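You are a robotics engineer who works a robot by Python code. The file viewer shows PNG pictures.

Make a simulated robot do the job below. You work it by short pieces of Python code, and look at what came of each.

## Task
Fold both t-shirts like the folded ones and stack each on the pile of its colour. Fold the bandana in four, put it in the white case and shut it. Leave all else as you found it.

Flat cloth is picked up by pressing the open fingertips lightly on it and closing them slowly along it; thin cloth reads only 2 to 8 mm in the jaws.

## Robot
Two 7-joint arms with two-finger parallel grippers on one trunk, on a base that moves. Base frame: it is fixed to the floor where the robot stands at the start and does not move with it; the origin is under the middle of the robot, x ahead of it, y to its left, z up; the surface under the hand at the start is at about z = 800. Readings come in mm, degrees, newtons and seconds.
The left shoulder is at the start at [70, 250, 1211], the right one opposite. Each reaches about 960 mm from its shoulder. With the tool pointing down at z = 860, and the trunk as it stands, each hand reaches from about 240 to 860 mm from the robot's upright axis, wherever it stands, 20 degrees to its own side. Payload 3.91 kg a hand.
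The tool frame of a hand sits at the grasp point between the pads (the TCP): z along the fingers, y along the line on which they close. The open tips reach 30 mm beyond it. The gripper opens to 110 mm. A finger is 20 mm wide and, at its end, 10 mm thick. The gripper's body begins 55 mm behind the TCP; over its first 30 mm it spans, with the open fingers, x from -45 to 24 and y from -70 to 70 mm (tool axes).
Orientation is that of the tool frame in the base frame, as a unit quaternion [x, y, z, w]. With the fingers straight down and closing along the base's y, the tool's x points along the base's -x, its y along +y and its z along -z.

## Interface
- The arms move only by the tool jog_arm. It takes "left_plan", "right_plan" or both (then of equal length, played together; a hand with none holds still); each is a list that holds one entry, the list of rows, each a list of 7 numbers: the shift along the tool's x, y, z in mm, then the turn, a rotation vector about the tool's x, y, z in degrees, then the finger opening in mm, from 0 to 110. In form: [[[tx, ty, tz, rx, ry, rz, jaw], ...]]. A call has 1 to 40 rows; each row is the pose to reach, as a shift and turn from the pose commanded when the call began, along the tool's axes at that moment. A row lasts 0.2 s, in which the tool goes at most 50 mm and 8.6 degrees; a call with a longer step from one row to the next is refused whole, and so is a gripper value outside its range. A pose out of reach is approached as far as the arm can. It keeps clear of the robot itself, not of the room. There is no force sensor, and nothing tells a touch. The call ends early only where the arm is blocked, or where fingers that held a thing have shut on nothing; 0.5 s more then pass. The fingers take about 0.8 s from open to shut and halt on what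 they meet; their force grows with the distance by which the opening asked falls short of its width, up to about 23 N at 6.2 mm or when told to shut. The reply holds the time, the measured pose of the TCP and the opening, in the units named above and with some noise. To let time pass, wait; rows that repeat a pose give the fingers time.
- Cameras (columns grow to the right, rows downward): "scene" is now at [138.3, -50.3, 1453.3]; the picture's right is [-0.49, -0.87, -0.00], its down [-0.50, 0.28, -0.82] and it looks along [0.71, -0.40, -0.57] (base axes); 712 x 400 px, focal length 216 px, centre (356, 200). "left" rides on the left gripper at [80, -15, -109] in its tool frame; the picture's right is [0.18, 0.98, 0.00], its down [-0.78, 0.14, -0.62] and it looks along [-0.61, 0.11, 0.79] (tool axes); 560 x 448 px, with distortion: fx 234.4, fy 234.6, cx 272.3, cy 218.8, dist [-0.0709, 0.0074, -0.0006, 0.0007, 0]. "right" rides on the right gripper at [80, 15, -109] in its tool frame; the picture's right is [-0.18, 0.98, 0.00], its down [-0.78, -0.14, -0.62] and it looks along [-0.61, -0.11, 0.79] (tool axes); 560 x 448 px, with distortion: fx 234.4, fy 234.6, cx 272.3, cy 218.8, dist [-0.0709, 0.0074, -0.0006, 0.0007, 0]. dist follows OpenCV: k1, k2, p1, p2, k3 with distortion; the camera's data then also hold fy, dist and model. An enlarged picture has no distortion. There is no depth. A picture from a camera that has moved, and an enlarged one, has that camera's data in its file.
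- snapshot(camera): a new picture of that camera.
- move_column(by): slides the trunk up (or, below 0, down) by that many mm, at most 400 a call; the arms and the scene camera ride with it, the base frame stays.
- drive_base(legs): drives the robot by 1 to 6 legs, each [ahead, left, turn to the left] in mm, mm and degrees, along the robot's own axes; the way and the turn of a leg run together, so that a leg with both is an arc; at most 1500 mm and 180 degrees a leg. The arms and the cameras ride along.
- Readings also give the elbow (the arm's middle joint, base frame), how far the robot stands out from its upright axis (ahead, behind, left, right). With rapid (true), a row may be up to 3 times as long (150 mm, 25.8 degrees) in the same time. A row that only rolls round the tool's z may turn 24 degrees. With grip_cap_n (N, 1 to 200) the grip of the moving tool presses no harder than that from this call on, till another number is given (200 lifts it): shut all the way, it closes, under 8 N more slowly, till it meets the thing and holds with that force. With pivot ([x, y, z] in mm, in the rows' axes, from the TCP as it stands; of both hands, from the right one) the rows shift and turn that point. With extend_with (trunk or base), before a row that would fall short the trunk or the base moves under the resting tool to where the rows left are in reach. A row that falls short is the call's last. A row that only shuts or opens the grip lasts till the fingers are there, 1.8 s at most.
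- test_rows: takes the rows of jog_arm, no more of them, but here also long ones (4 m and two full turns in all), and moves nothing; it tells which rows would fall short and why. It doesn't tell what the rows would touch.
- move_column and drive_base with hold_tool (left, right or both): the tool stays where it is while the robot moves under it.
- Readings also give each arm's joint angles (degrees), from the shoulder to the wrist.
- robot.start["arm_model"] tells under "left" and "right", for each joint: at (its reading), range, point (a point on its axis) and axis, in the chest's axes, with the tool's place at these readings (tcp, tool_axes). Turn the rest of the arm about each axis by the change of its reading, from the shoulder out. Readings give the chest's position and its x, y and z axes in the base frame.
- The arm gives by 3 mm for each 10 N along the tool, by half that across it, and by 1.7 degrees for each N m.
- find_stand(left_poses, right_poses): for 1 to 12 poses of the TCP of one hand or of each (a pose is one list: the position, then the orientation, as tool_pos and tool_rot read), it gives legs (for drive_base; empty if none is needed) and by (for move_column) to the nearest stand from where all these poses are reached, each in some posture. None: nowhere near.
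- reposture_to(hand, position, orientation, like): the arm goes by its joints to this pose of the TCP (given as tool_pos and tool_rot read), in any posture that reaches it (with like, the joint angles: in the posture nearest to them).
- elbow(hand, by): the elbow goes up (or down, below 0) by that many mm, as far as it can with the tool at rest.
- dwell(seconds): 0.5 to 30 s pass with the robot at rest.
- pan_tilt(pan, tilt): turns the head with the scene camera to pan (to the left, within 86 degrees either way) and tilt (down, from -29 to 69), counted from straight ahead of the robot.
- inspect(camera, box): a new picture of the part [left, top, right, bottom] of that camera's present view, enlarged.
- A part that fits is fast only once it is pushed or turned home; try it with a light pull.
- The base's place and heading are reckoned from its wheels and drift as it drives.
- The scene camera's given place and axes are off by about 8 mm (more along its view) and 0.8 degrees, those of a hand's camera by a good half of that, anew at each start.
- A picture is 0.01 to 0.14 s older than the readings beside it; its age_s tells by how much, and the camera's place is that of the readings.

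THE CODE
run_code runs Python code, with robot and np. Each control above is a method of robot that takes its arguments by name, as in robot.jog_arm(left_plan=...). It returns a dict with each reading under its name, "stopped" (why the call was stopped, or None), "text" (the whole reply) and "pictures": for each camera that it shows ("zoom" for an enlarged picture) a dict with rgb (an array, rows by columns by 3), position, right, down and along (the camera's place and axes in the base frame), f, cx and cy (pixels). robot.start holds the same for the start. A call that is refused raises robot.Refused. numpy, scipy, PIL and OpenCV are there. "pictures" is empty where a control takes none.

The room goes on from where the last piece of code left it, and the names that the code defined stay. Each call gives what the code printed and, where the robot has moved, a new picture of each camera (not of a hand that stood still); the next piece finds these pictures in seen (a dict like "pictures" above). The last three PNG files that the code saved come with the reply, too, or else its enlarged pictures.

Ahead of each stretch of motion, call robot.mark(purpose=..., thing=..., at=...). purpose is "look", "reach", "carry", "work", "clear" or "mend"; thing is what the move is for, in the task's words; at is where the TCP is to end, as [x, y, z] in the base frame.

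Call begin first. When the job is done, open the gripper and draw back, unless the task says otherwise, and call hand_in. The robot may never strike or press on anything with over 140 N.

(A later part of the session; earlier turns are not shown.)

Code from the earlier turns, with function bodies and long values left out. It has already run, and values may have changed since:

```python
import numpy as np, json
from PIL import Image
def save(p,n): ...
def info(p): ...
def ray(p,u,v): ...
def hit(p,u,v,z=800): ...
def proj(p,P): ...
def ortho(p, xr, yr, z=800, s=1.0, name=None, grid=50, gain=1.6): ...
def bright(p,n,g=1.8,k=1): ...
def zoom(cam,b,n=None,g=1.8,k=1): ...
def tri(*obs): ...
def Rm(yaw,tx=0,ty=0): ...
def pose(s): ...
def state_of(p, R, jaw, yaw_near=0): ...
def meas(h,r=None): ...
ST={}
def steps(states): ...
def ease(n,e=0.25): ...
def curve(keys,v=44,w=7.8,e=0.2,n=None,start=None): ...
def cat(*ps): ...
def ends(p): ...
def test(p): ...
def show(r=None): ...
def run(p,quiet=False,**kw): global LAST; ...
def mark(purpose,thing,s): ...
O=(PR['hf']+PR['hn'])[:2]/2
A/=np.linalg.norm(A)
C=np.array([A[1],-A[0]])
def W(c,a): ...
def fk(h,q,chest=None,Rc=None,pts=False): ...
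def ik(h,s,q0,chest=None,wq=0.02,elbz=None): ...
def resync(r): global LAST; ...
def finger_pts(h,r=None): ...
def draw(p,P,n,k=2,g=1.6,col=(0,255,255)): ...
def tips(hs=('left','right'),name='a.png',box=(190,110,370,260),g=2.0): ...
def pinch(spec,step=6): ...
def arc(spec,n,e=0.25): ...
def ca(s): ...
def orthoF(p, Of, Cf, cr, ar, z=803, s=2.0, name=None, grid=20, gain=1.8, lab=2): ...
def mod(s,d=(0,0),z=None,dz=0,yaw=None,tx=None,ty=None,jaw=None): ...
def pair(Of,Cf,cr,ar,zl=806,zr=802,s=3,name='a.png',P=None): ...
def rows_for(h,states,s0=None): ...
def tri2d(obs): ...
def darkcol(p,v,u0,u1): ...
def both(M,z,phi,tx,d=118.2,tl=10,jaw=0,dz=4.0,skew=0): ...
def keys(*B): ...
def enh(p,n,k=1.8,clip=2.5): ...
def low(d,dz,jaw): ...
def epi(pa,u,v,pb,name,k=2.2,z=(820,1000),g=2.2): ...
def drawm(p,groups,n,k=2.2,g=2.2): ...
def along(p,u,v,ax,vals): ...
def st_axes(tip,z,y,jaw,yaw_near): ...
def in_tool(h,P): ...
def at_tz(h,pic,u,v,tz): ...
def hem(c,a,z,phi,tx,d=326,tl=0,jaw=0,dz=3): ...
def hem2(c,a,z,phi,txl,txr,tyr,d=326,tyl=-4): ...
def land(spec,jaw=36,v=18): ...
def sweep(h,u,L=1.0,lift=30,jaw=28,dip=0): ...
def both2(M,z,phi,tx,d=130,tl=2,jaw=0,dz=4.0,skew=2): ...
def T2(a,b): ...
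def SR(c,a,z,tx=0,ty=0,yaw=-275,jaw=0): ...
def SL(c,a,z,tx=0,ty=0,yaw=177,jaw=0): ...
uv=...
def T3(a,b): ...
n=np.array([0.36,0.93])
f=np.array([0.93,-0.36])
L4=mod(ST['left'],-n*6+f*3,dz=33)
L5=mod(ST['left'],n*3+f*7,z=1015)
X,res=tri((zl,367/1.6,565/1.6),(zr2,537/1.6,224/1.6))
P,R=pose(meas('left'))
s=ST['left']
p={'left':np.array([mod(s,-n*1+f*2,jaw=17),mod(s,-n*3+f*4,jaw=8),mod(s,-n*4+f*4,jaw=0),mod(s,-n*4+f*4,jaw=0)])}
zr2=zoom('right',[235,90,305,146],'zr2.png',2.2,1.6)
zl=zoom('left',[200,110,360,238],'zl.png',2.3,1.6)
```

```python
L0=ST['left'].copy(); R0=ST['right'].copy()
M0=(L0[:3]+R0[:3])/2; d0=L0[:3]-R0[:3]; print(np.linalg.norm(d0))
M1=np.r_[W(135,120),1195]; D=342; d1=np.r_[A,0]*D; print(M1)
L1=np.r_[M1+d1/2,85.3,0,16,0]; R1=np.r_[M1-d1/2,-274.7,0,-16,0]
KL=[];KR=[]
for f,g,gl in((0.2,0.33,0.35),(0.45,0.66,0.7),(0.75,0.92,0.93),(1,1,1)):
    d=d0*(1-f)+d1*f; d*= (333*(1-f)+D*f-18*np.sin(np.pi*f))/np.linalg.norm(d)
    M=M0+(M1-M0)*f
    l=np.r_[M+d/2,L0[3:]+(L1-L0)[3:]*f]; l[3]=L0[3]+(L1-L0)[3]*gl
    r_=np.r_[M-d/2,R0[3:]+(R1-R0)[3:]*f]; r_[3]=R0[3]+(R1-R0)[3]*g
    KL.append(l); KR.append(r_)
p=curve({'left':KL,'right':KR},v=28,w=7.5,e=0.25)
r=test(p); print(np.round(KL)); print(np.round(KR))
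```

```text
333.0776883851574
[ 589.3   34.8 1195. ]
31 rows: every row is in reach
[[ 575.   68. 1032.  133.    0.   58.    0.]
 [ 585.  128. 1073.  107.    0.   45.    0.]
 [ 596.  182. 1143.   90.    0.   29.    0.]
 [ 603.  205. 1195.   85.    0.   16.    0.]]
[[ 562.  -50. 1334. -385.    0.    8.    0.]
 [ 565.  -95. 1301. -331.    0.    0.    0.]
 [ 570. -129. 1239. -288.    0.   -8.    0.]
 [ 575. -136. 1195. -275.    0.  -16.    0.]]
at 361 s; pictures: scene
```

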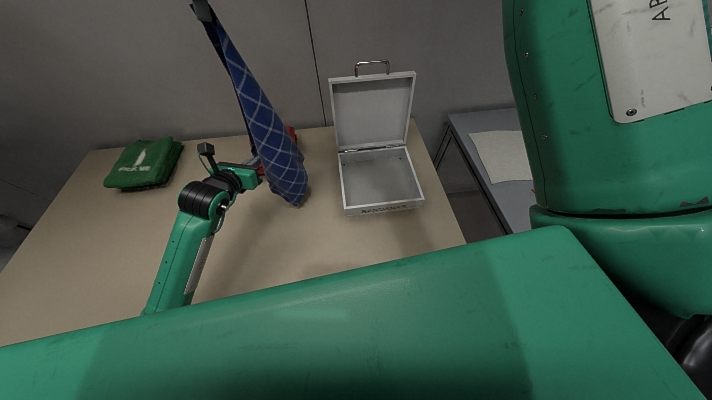

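```python
for K in(KL,KR):
    K[1][2]+=12; K[2][2]+=18
p=curve({'left':KL,'right':KR},v=28,w=7.5,e=0.25)
r=test(p)
if 'every row' in r['text']:
    mark('work','bandana',L1); run(p)
    zs=zoom('scene',[120,60,350,230],'zs.png',2.2,2)
```

```text
31 rows: every row is in reach
left tip [ 602.8  204.4 1194.7   85.2    0.1   15.9    2. ] err [-0.5 -0.8 -0.3 -0.1  0.1 -0.1] J [87, 50, -63, 78, -82, 107, -64] elb [285, 391, 1265]
right tip [ 574.8 -136.4 1195.5 -274.8    0.2  -15.8    2. ] err [-0.7 -0.8  0.5 -0.1  0.2  0.2] J [106, 20, -91, 85, 109, -80, -20] elb [393, -524, 1371]
t 367.7 base [-48.0, -158.1, 0.8] chest [-43.5, -156.9, 1268.8] stopped None
at 369 s; pictures: scene, right, left, zs.png
```

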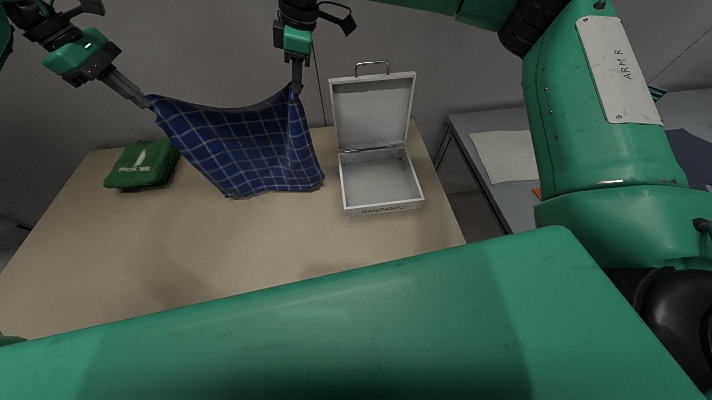

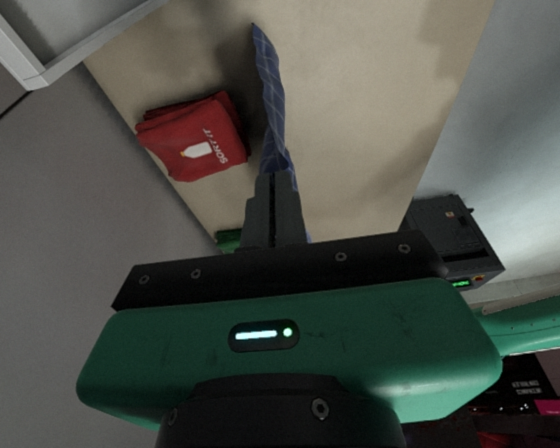

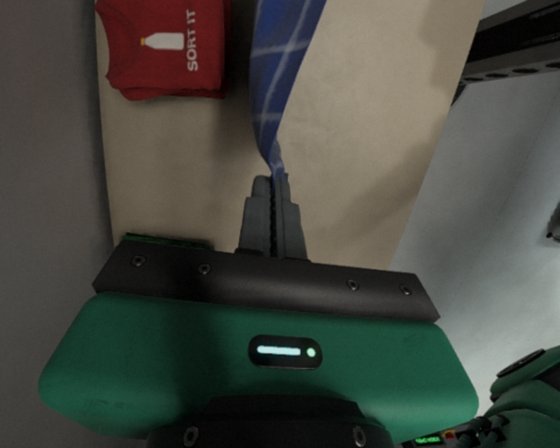

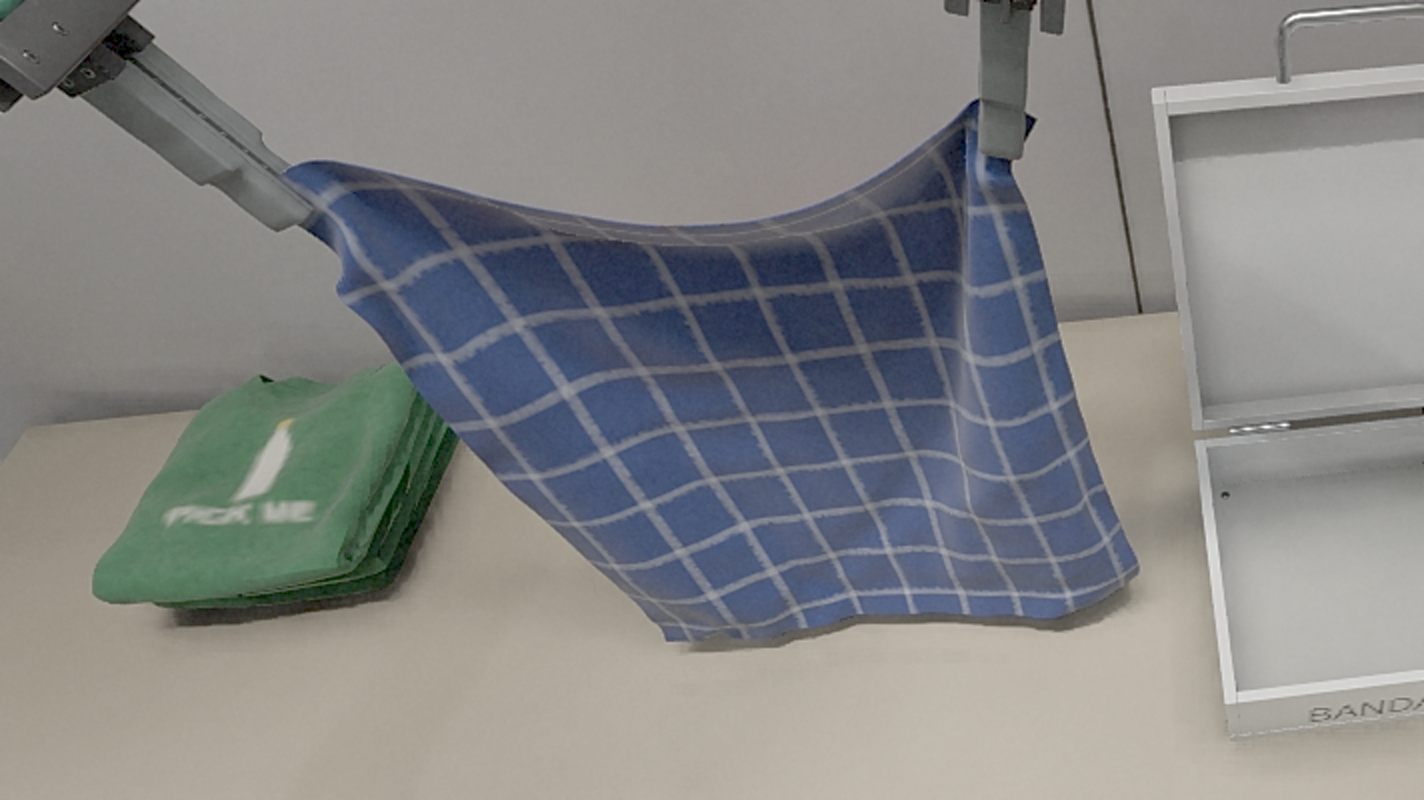

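```python
pl=robot.snapshot(camera='left')['pictures']['left']; pr=robot.snapshot(camera='right')['pictures']['right']
zl=zoom('left',[235,110,325,190],'zl.png',2.3,1.6)
zr=zoom('right',[225,5,305,75],'zr.png',2.3,1.6)
print('K3',tri((zs,1138/2,570/2),(pr,252,23)))
print('K4',tri((zs,667/2,640/2),(pl,278,142)))
# top edge in the vertical plane of the grips
def onplane(p,u,v,c):
    d=ray(p,u,v); o=p['position']; t=(c-(o[:2]-O)@C)/(d[:2]@C); X=o+t*d; return np.array([(X[:2]-O)@A,X[2]])
E=np.array([onplane(zs,u/2,v/2,135) for u,v in[(283,174),(310,161),(400,178),(500,203),(600,222),(700,226),(800,210),(880,172),(940,130),(976,100)]])
print(np.round(E),np.linalg.norm(np.diff(E,axis=0),axis=1).sum())
print([np.round(onplane(zs,u/2,v/2,135)) for u,v in[(667,640),(860,614),(1060,616),(1138,570),(1035,122),(320,215),(1003,160)]])
```

```text
K3 (array([ 586.1, -152.9,  815.3]), [2.5, 2.5])
K4 (array([573.5, 197.6, 836.1]), [0.2, 0.2])
[[ 283. 1192.]
 [ 267. 1197.]
 [ 235. 1186.]
 [ 199. 1171.]
 [ 160. 1157.]
 [ 114. 1151.]
 [  62. 1156.]
 [  16. 1174.]
 [ -18. 1193.]
 [ -39. 1206.]] 342.6340730503492
[array([307., 796.]), array([153., 806.]), array([ -0., 777.]), array([-71., 830.]), array([ -64., 1194.]), array([ 283., 1171.]), array([ -45., 1176.])]
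at 370 s; pictures: zl.png, zr.png
```

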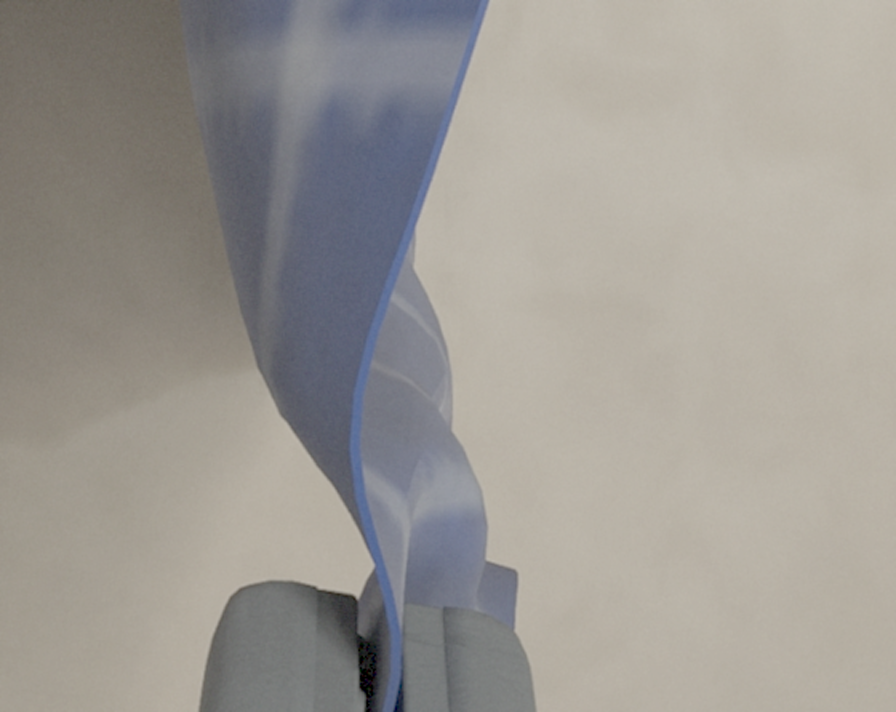

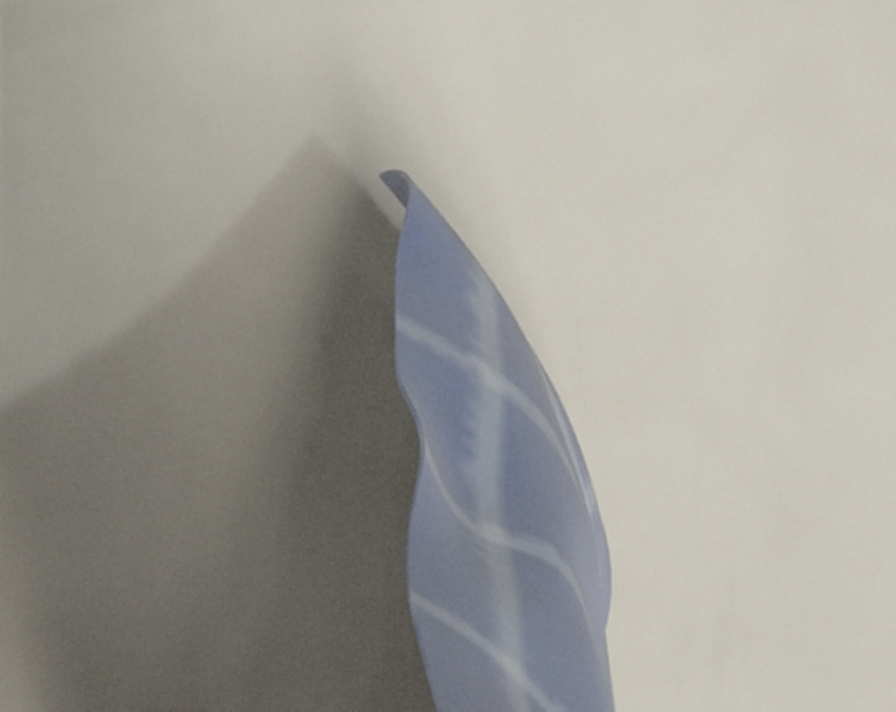

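```python
def two(c,am,z,tx,D=370,tl=-12,tr=10):
    return {'left':np.r_[W(c,am+D/2),z,85.3,tx,tl,0],'right':np.r_[W(c,am-D/2),z,-274.7,tx,tr,0]}
B=[two(158,135,1196,0,360,4,-2),two(135,140,1172,4,364,0,2),two(85,142,1145,9,367,-4,5),two(-10,142,1070,15,370,-9,8),two(-100,142,985,20),two(-160,142,925,22)]
p=curve(keys(*B),v=24,w=6,e=0.22)
r=test(p)
```

```text
27 rows: every row is in reach
at 370 s; pictures: scene
```

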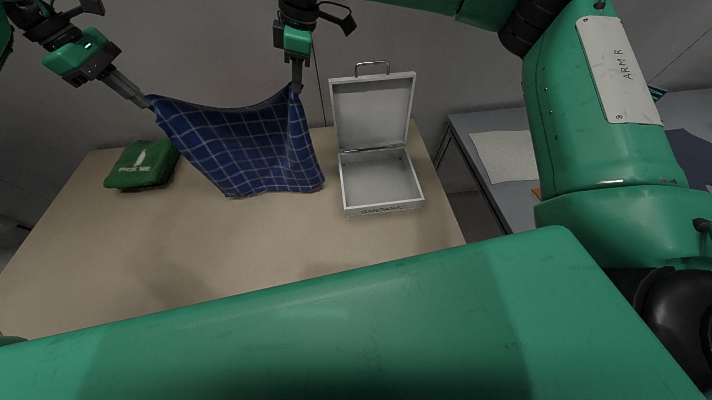

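```python
mark('work','bandana',B[-1]['right']); run(p)
zs=zoom('scene',[130,150,360,300],'zs.png',2.0,2)
orthoF(zs,O,C,(-240,240),(-130,400),802,2.2,'o.png',50,2.0);
```

```text
left tip [312.1 265.2 925.4  85.1  22.  -12.1   2. ] err [-0.   0.1  0.4 -0.2  0.  -0.1] J [61, 93, -95, 143, -145, 67, -27] elb [13, 493, 1267]
right tip [ 281.3 -104.1  925.9 -274.6   21.6   10.1    2. ] err [-0.7 -0.5  0.9  0.1 -0.4  0.1] J [98, -12, -118, 121, 74, -83, 52] elb [408, -306, 1316]
t 376.5 base [-48.0, -158.1, 0.8] chest [-45.9, -155.4, 1268.3] stopped None
at 377 s; pictures: scene, right, left, zs.png, o.png
```

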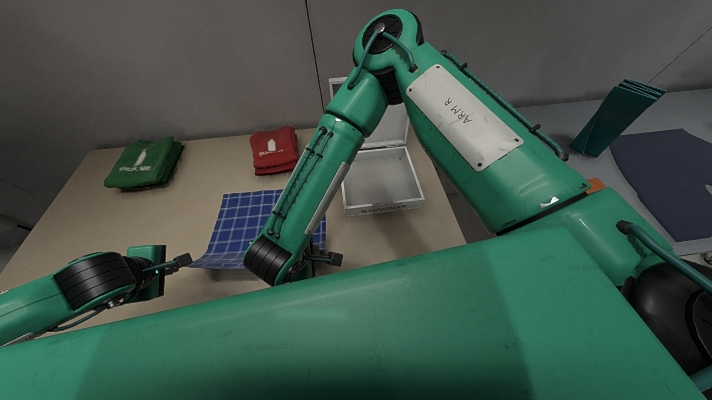

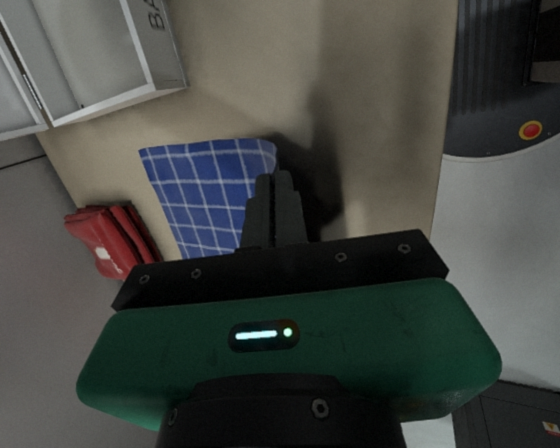

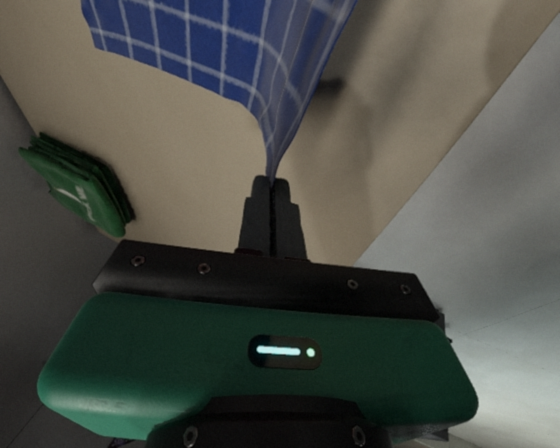

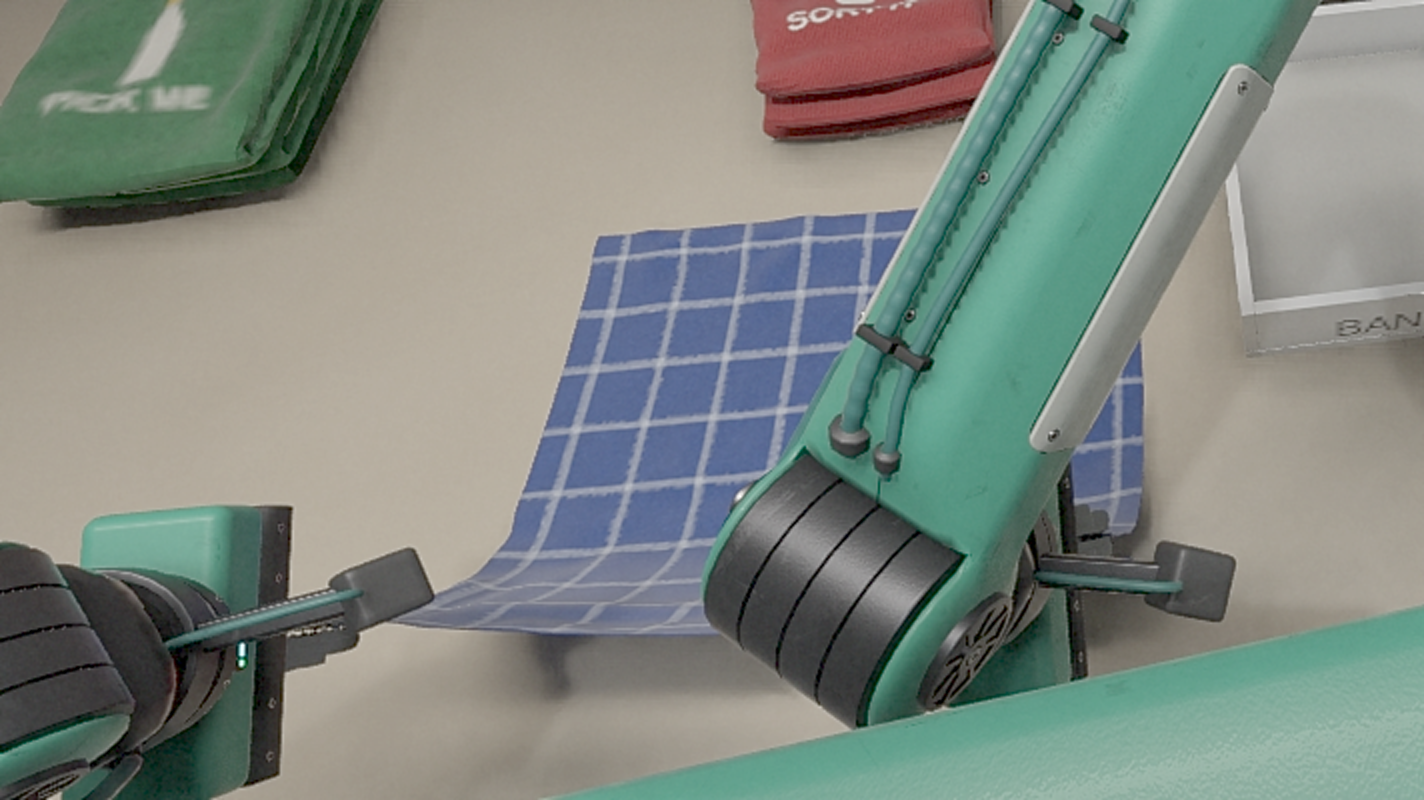

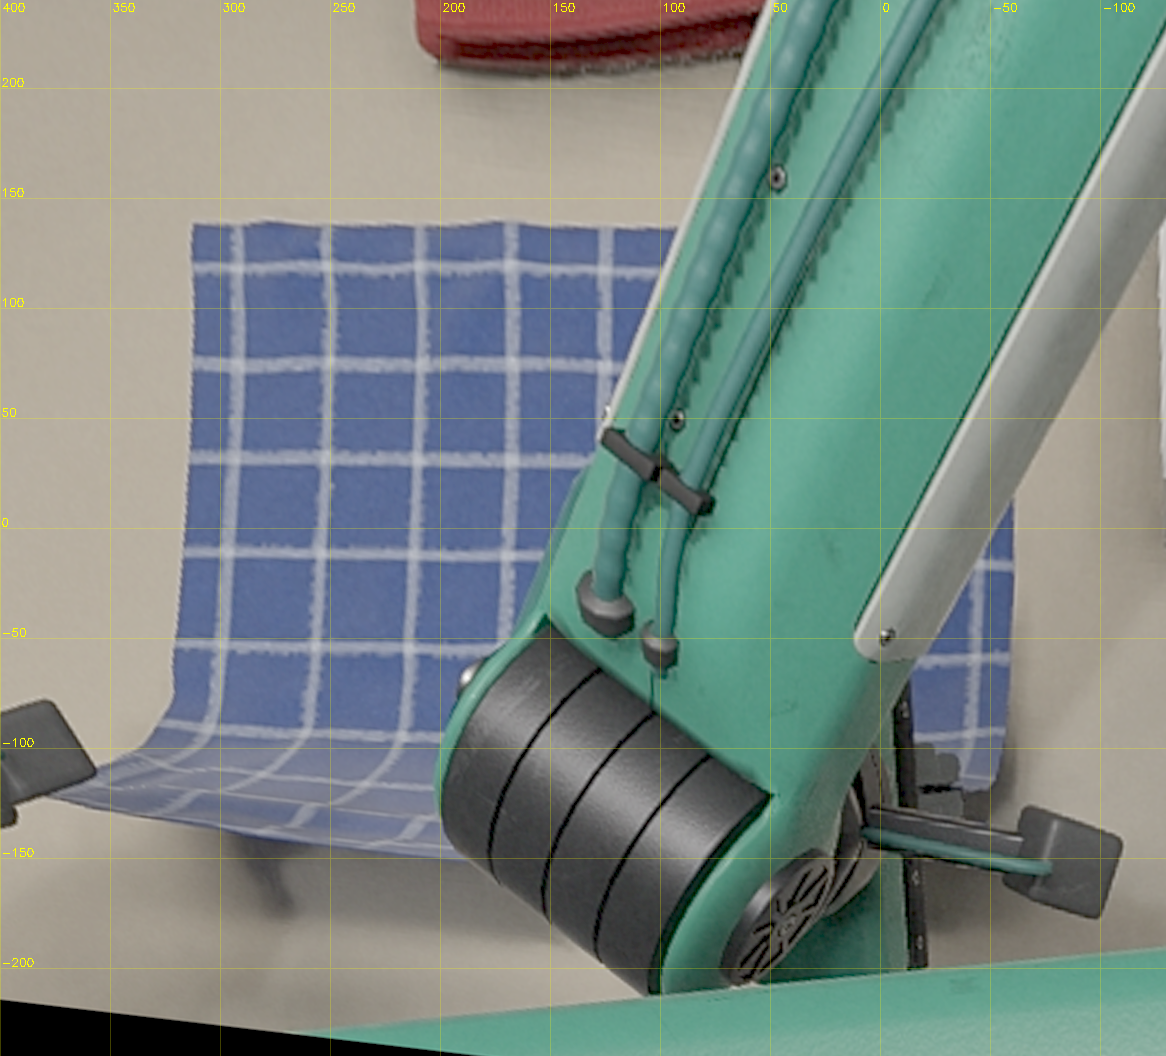

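```python
def CA(X): X=np.array(X); return np.round([(X[:2]-O)@C,(X[:2]-O)@A],1)
zl=zoom('left',[70,0,270,120],'zl.png',2.0,1.6)
zr=zoom('right',[125,120,285,230],'zr.png',2.0,1.6)
orthoF(zl,O,C,(-100,180),(220,380),803,4,'a.png',20,2.0); orthoF(zr,O,C,(-100,180),(-120,40),800,4,'b.png',20,2.0)
Image.fromarray(np.hstack([np.array(Image.open('a.png')),np.array(Image.open('b.png'))])).save('o.png')
```

```text
at 377 s; pictures: a.png, b.png, o.png
```

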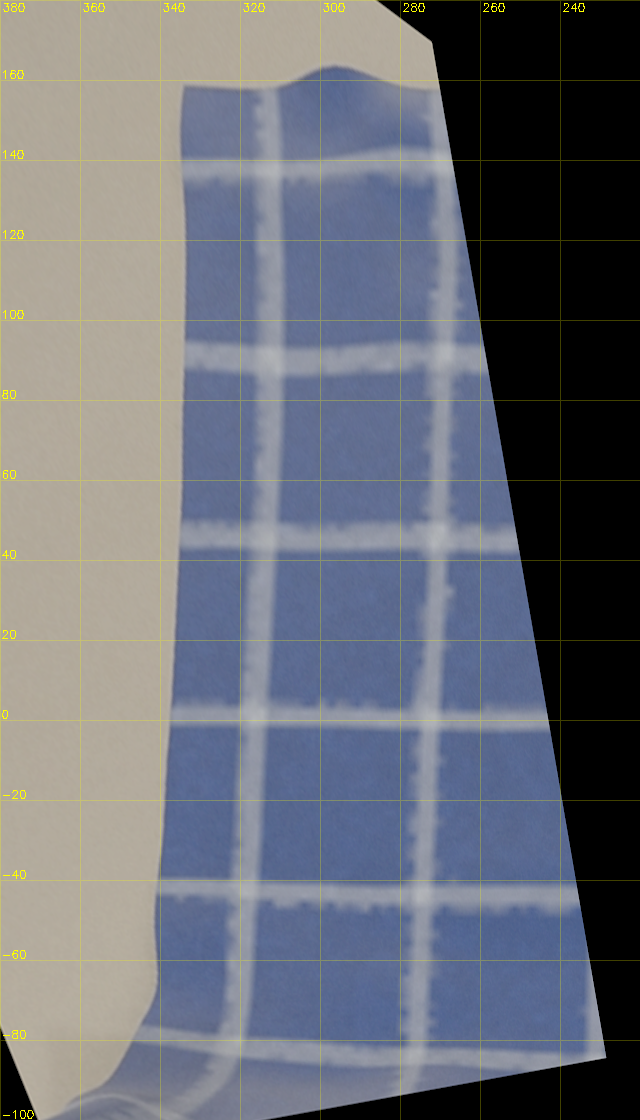

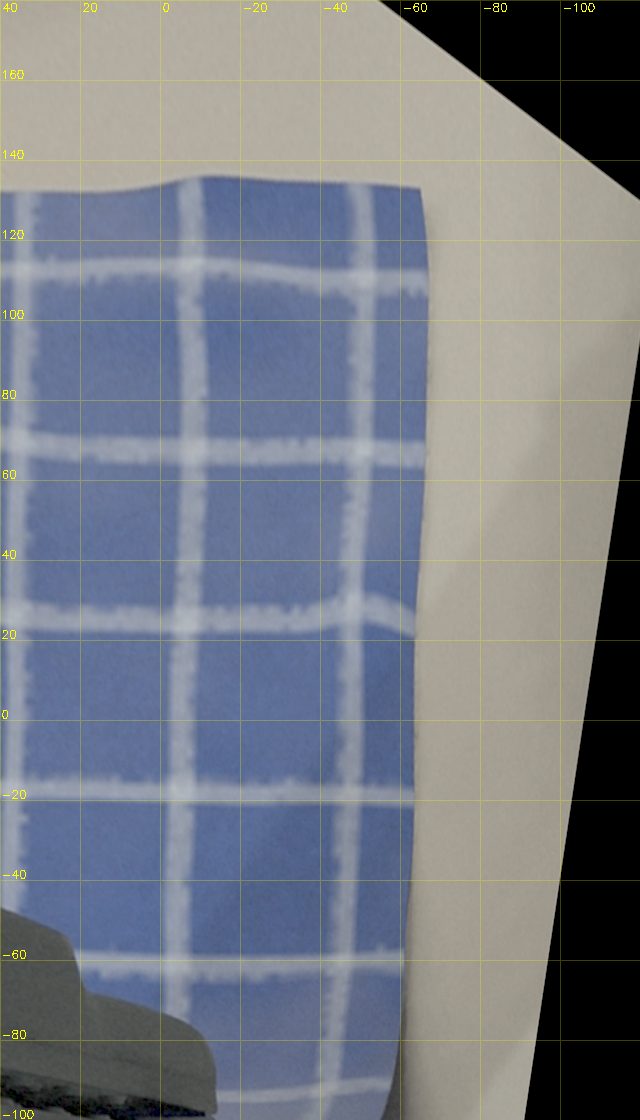

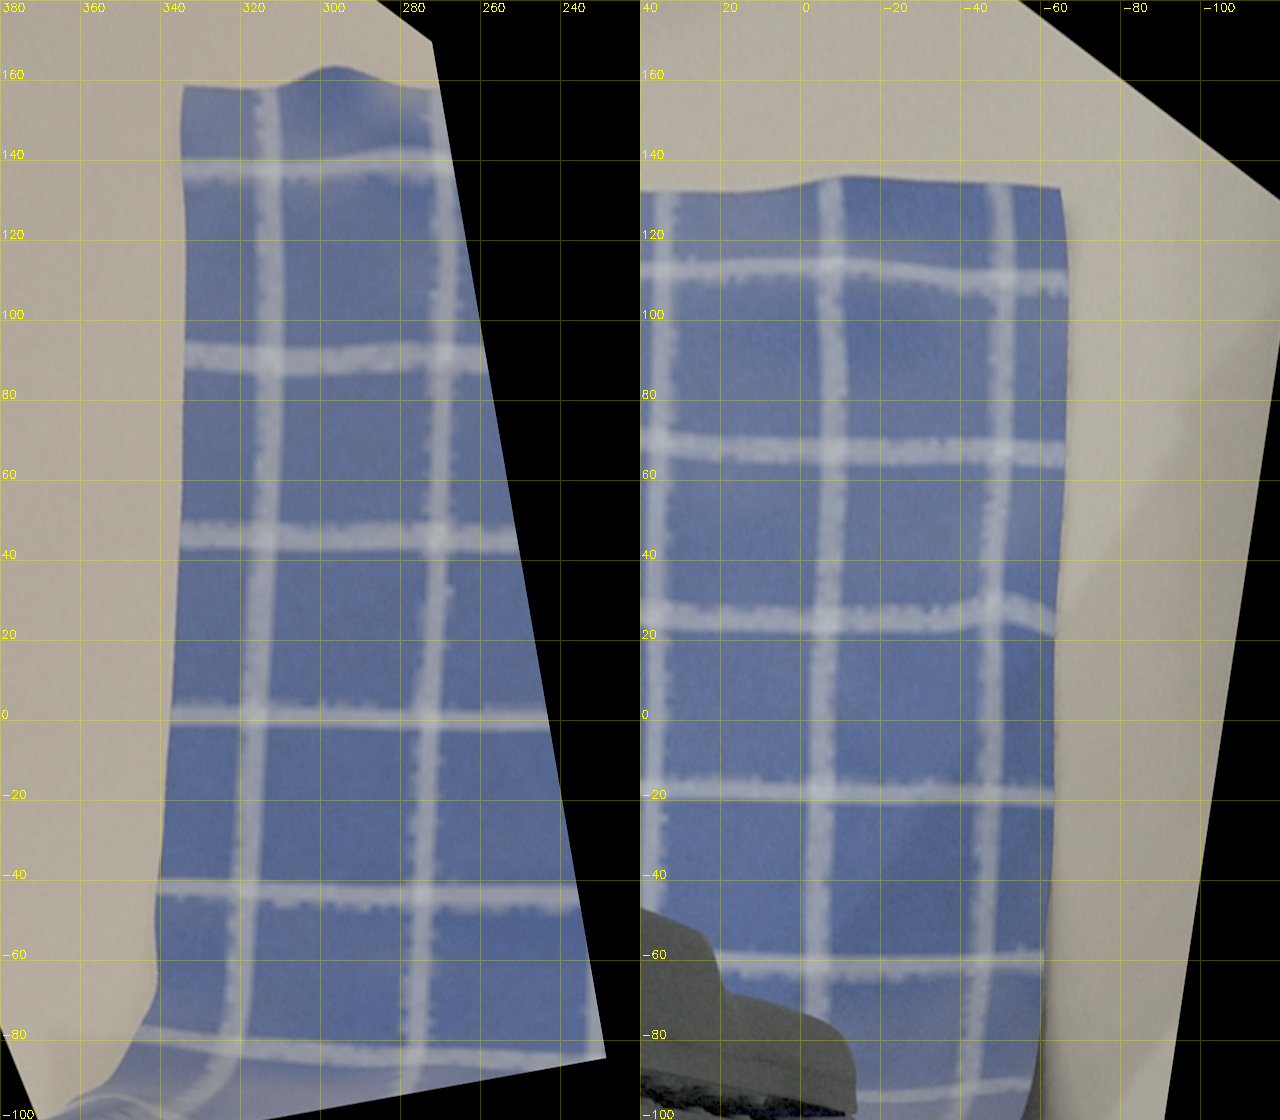

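```python
def two2(c,aL,aR,z,tx,tl,tr,dc=6,dz=3,jaw=0):
    return {'left':np.r_[W(c+dc,aL),z+dz,85.3,tx,tl,jaw],'right':np.r_[W(c,aR),z,-274.7,tx,tr,jaw]}
B=[two2(-105,326,-45,950,10,-12,10,2,1),two2(-35,324,-47,955,-5,-11,9,4,2),two2(35,322,-49,922,-20,-10,8),two2(88,320,-51,858,-32,-9,7)]
p=curve(keys(*B),v=24,w=6,e=0.25)
r=test(p)
if 'every row' in r['text']:
    mark('work','bandana',B[-1]['right']); run(p)
    zl=zoom('left',[160,60,380,236],'zl.png',2.0,1.6)
    zr=zoom('right',[160,60,380,236],'zr.png',2.0,1.6)
    zs=zoom('scene',[170,150,370,270],'zs.png',2.0,2)
```

```text
19 rows: every row is in reach
left tip [565.3 237.5 860.8  85.4 -31.8  -9.2   2. ] err [ 0.6  0.  -0.2  0.1  0.2 -0.2] J [72, 35, -91, 57, -96, 105, -75] elb [339, 308, 1164]
right tip [ 529.  -131.7  858.2 -274.6  -32.     6.9    2. ] err [ 0.4  0.1  0.2  0.1  0.  -0.1] J [78, -1, -107, 49, 113, -94, -39] elb [412, -377, 1177]
t 380.9 base [-48.0, -158.1, 0.8] chest [-43.1, -156.5, 1268.0] stopped None
at 381 s; pictures: scene, right, left, zl.png, zr.png, zs.png
```

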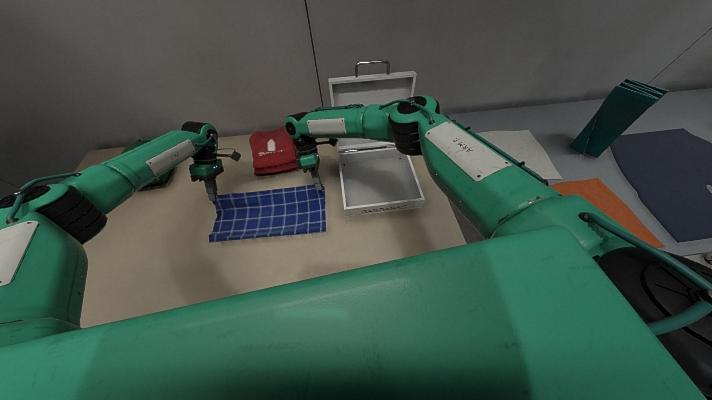

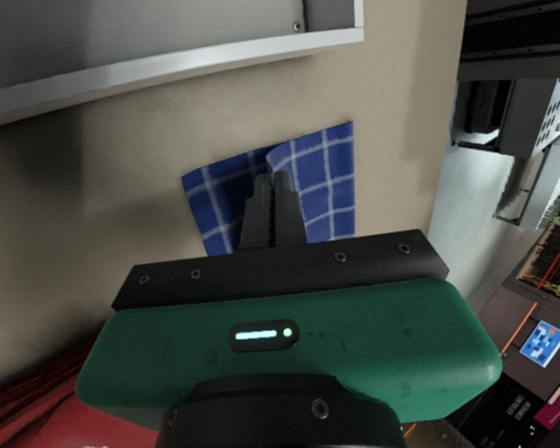

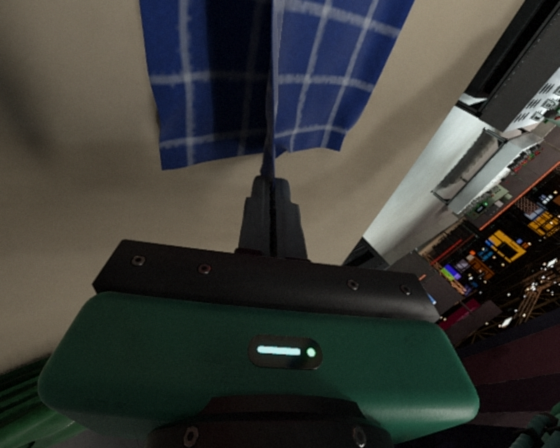

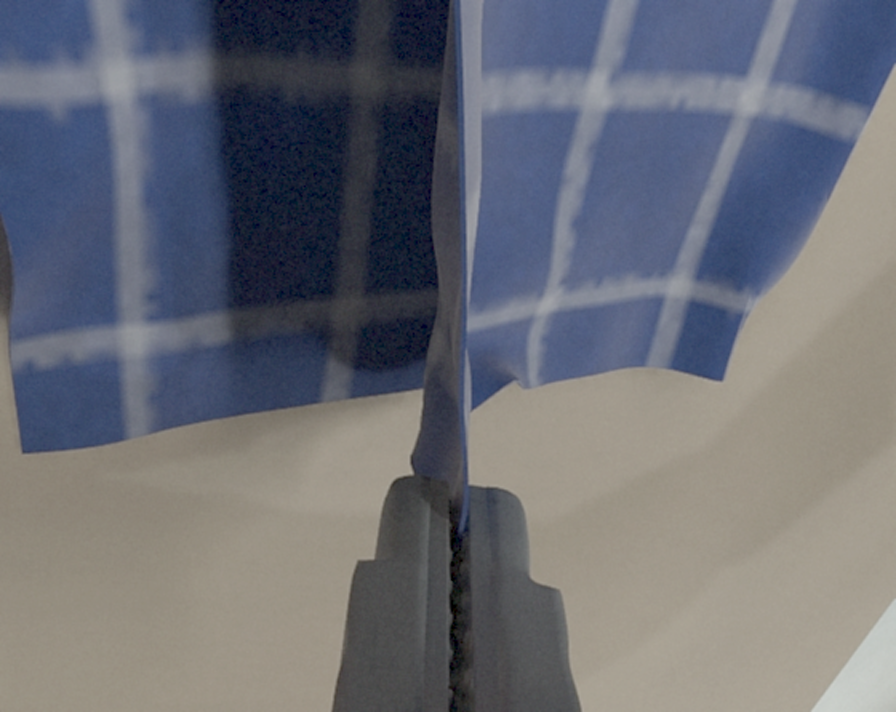

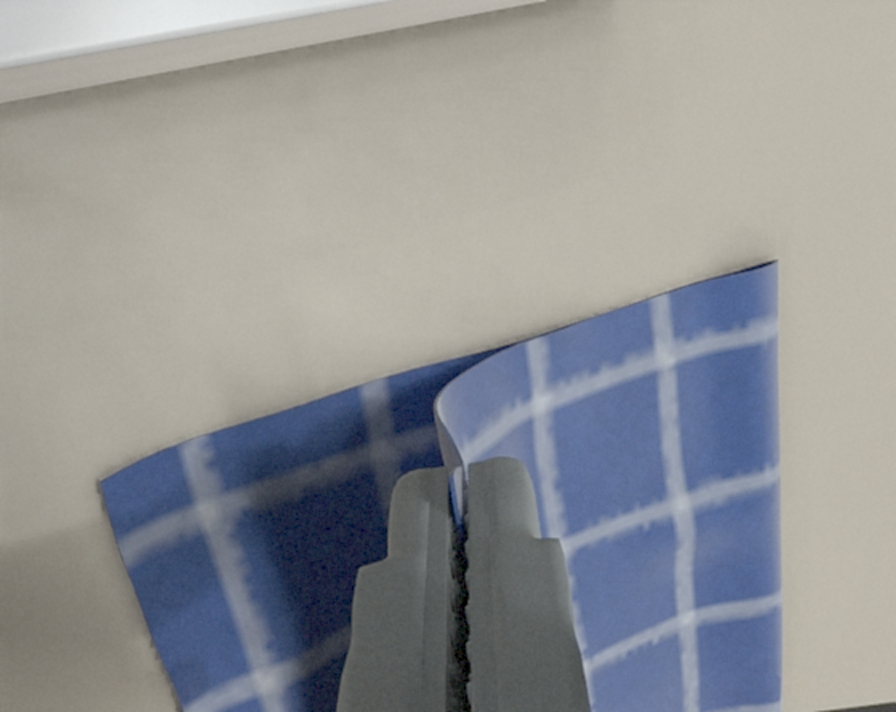

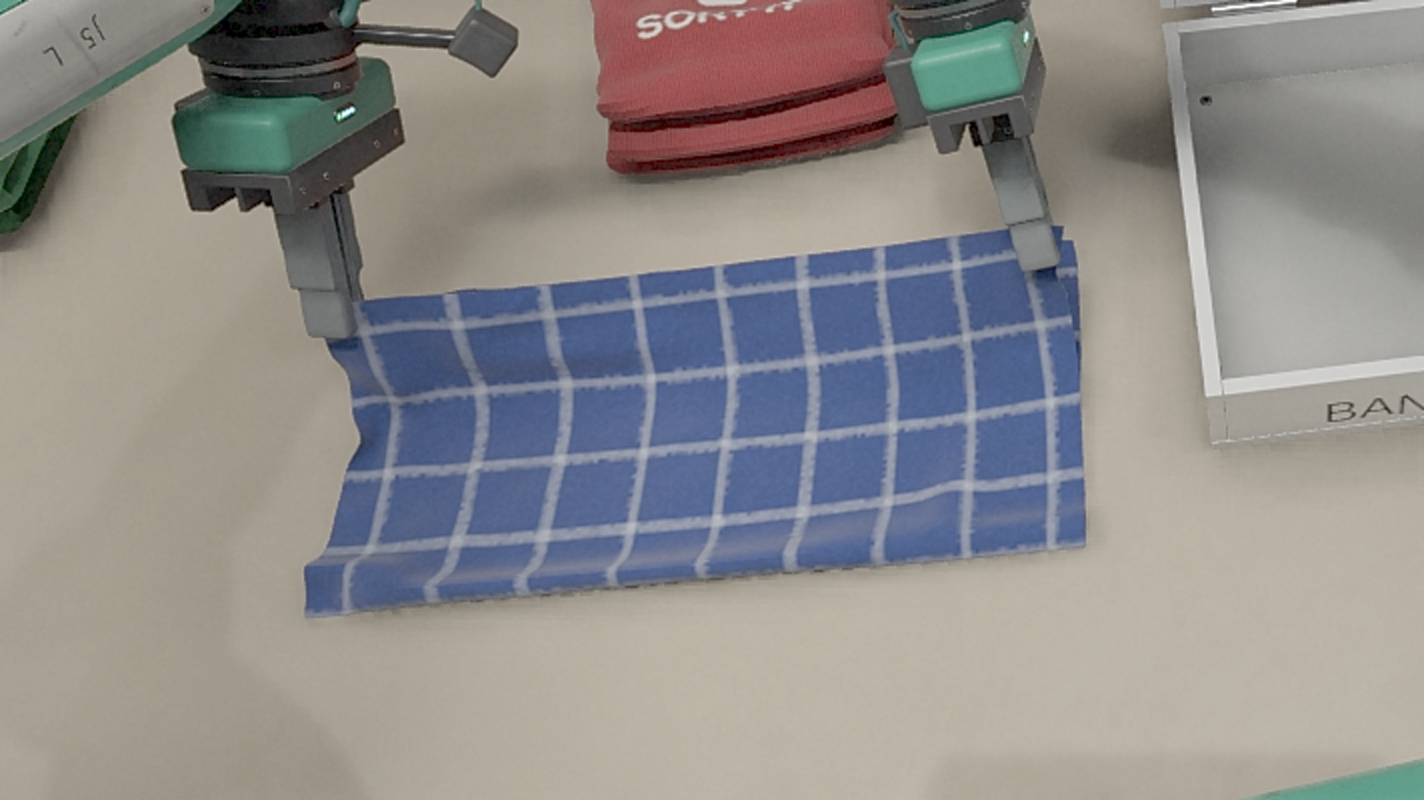

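```python
for z in(803,806): print('L',z,CA(hit(zl,22/1.6,453/1.6,z)),CA(hit(zl,130/1.6,440/1.6,z)),CA(hit(zl,335/1.6,402/1.6,z)),CA(hit(zl,122/1.6,80/1.6,z)),CA(hit(zl,135/1.6,337/1.6,z)))
for z in(800,803): print('R',z,CA(hit(zr,100/1.6,482/1.6,z)),CA(hit(zr,195/1.6,438/1.6,z)),CA(hit(zr,373/1.6,380/1.6,z)),CA(hit(zr,778/1.6,262/1.6,z+3)))
print('scene fold',CA(hit(zs,305/2,616/2,805)),CA(hit(zs,1086/2,546/2,805)), CA(hit(zs,1073/2,241/2,802)))
```

```text
L 803 [154.8 333.3] [134.6 334.3] [ 89.6 332.9] [130.5 269.6] [131.9 312. ]
L 806 [155.1 331.1] [135.4 332.1] [ 91.2 330.7] [131.3 268.6] [132.7 310.2]
R 800 [135.2 -63.2] [114.3 -65.7] [ 72.4 -65.7] [-50.5 -62.8]
R 803 [135.4 -64.1] [114.9 -66.5] [ 73.7 -66.5] [-47.2 -63.7]
scene fold [-50.4 318.1] [-57.8 -61.7] [132.7 -62.5]
at 381 s; pictures: none, as the robot has not moved
```

```python
for z in(806,812): print('L fold',CA(hit(zl,723/1.6,380/1.6,z)),'top4',CA(hit(zl,662/1.6,365/1.6,z)),'top3',CA(hit(zl,535/1.6,385/1.6,z)))
for z in(803,808): print('R top4',CA(hit(zr,660/1.6,295/1.6,z)),'top3',CA(hit(zr,537/1.6,340/1.6,z)))
for h,uvs in(('left',(331,337)),('right',(1043,268))):
    P,R=pose(meas(h)); Q=P+R@np.array([0,11,30]); print(h,np.round(Q),np.round(proj(zs,Q)*2),uvs,CA(Q),CA(hit(zs,uvs[0]/2,uvs[1]/2,Q[2]-2)))
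    z_=zl if h=='left' else zr
    print(np.round(proj(z_,P+R@np.array([10,0,30]))*1.6))
```

```text
L fold [-34.2 344.2] top4 [ -6.3 335.4] top3 [ 36.2 335. ]
L fold [-26.1 339.2] top4 [  0.7 330.8] top3 [ 41.5 330.4]
R top4 [ -8.7 -64.4] top3 [ 29.8 -63.4]
R top4 [ -4.4 -65.7] top3 [ 33.1 -64.8]
left [556. 238. 867.] [294. 315.] (331, 337) [ 85.2 320. ] [ 71.4 300.3]
[465. 474.]
right [ 520. -131.  864.] [1040.  258.] (1043, 268) [ 79.1 -50.9] [ 73.9 -52.1]
[444. 484.]
at 381 s; pictures: none, as the robot has not moved
```

```python
E={'left':np.r_[W(140,323),821,85.3,-39,-8,0],'right':np.r_[W(115,-54),815,-274.7,-39,6,0]}
Mid={'left':np.r_[W(123,322),838,85.3,-36,-8.5,0],'right':np.r_[W(106,-53),833,-274.7,-36,6.5,0]}
p=curve(keys(Mid,E),v=16,w=5,e=0.35)
r=test(p)
if 'every row' in r['text']:
    mark('work','bandana',E['right']); run(p)
    zl=zoom('left',[170,90,370,250],'zl.png',2.0,1.6)
    zr=zoom('right',[170,90,370,250],'zr.png',2.0,1.6)
    zs=zoom('scene',[190,160,350,260],'zs.png',2.0,2)
```

```text
7 rows: left hand would fall short: row 6, 7 (row 6: the arm is stretched; short by 7.0 mm and 1.0 degrees; the last pose is in reach with the trunk moved by -50.0 mm; with extend_with the robot looks for a place from which the rows are in reach)
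right hand would fall short: row 6, 7 (row 6: the arm is stretched; short by 5.0 mm and 1.0 degrees; the last pose is in reach with the trunk moved by -50.0 mm; with extend_with the robot looks for a place from which the rows are in reach)
at 381 s; pictures: scene
```

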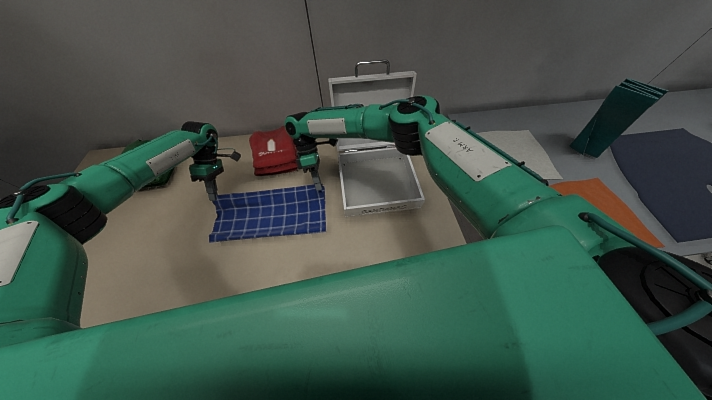

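```python
E={'left':np.r_[W(140,323),819,85.3,-30,-8,0],'right':np.r_[W(115,-54),813,-274.7,-30,6,0]}
Mid={'left':np.r_[W(123,322),837,85.3,-31,-8.5,0],'right':np.r_[W(106,-53),832,-274.7,-31,6.5,0]}
p=curve(keys(Mid,E),v=16,w=5,e=0.35)
rel={h:np.array([mod(E[h],C*0,dz=3,jaw=14),mod(E[h],C*8,dz=6,tx=-27,jaw=22),mod(E[h],C*22,dz=12,tx=-21,jaw=26),mod(E[h],C*32,dz=28,tx=-14,jaw=30),mod(E[h],C*32,dz=55,tx=-8,jaw=34)]) for h in E}
r=test(cat(p,rel))
if 'every row' in r['text']:
    mark('work','bandana',E['right']); run(p)
    zl=zoom('left',[170,90,370,250],'zl.png',2.0,1.6)
    zr=zoom('right',[170,90,370,250],'zr.png',2.0,1.6)
    zs=zoom('scene',[190,160,350,260],'zs.png',2.0,2)
```

```text
11 rows: every row is in reach
left tip [612.4 236.9 818.9  85.1 -30.1  -8.1   2. ] err [ 1.6  0.1 -0.1 -0.2 -0.1 -0.1] J [70, 24, -92, 34, -98, 100, -86] elb [369, 238, 1142]
right tip [ 555.7 -136.5  813.2 -274.5  -29.8    6.1    2. ] err [0.4 0.5 0.2 0.2 0.2 0.1] J [73, -6, -107, 36, 110, -92, -46] elb [401, -345, 1148]
t 382.6 base [-48.0, -158.0, 0.8] chest [-42.9, -156.7, 1268.0] stopped None
at 383 s; pictures: scene, right, left, zl.png, zr.png, zs.png
```

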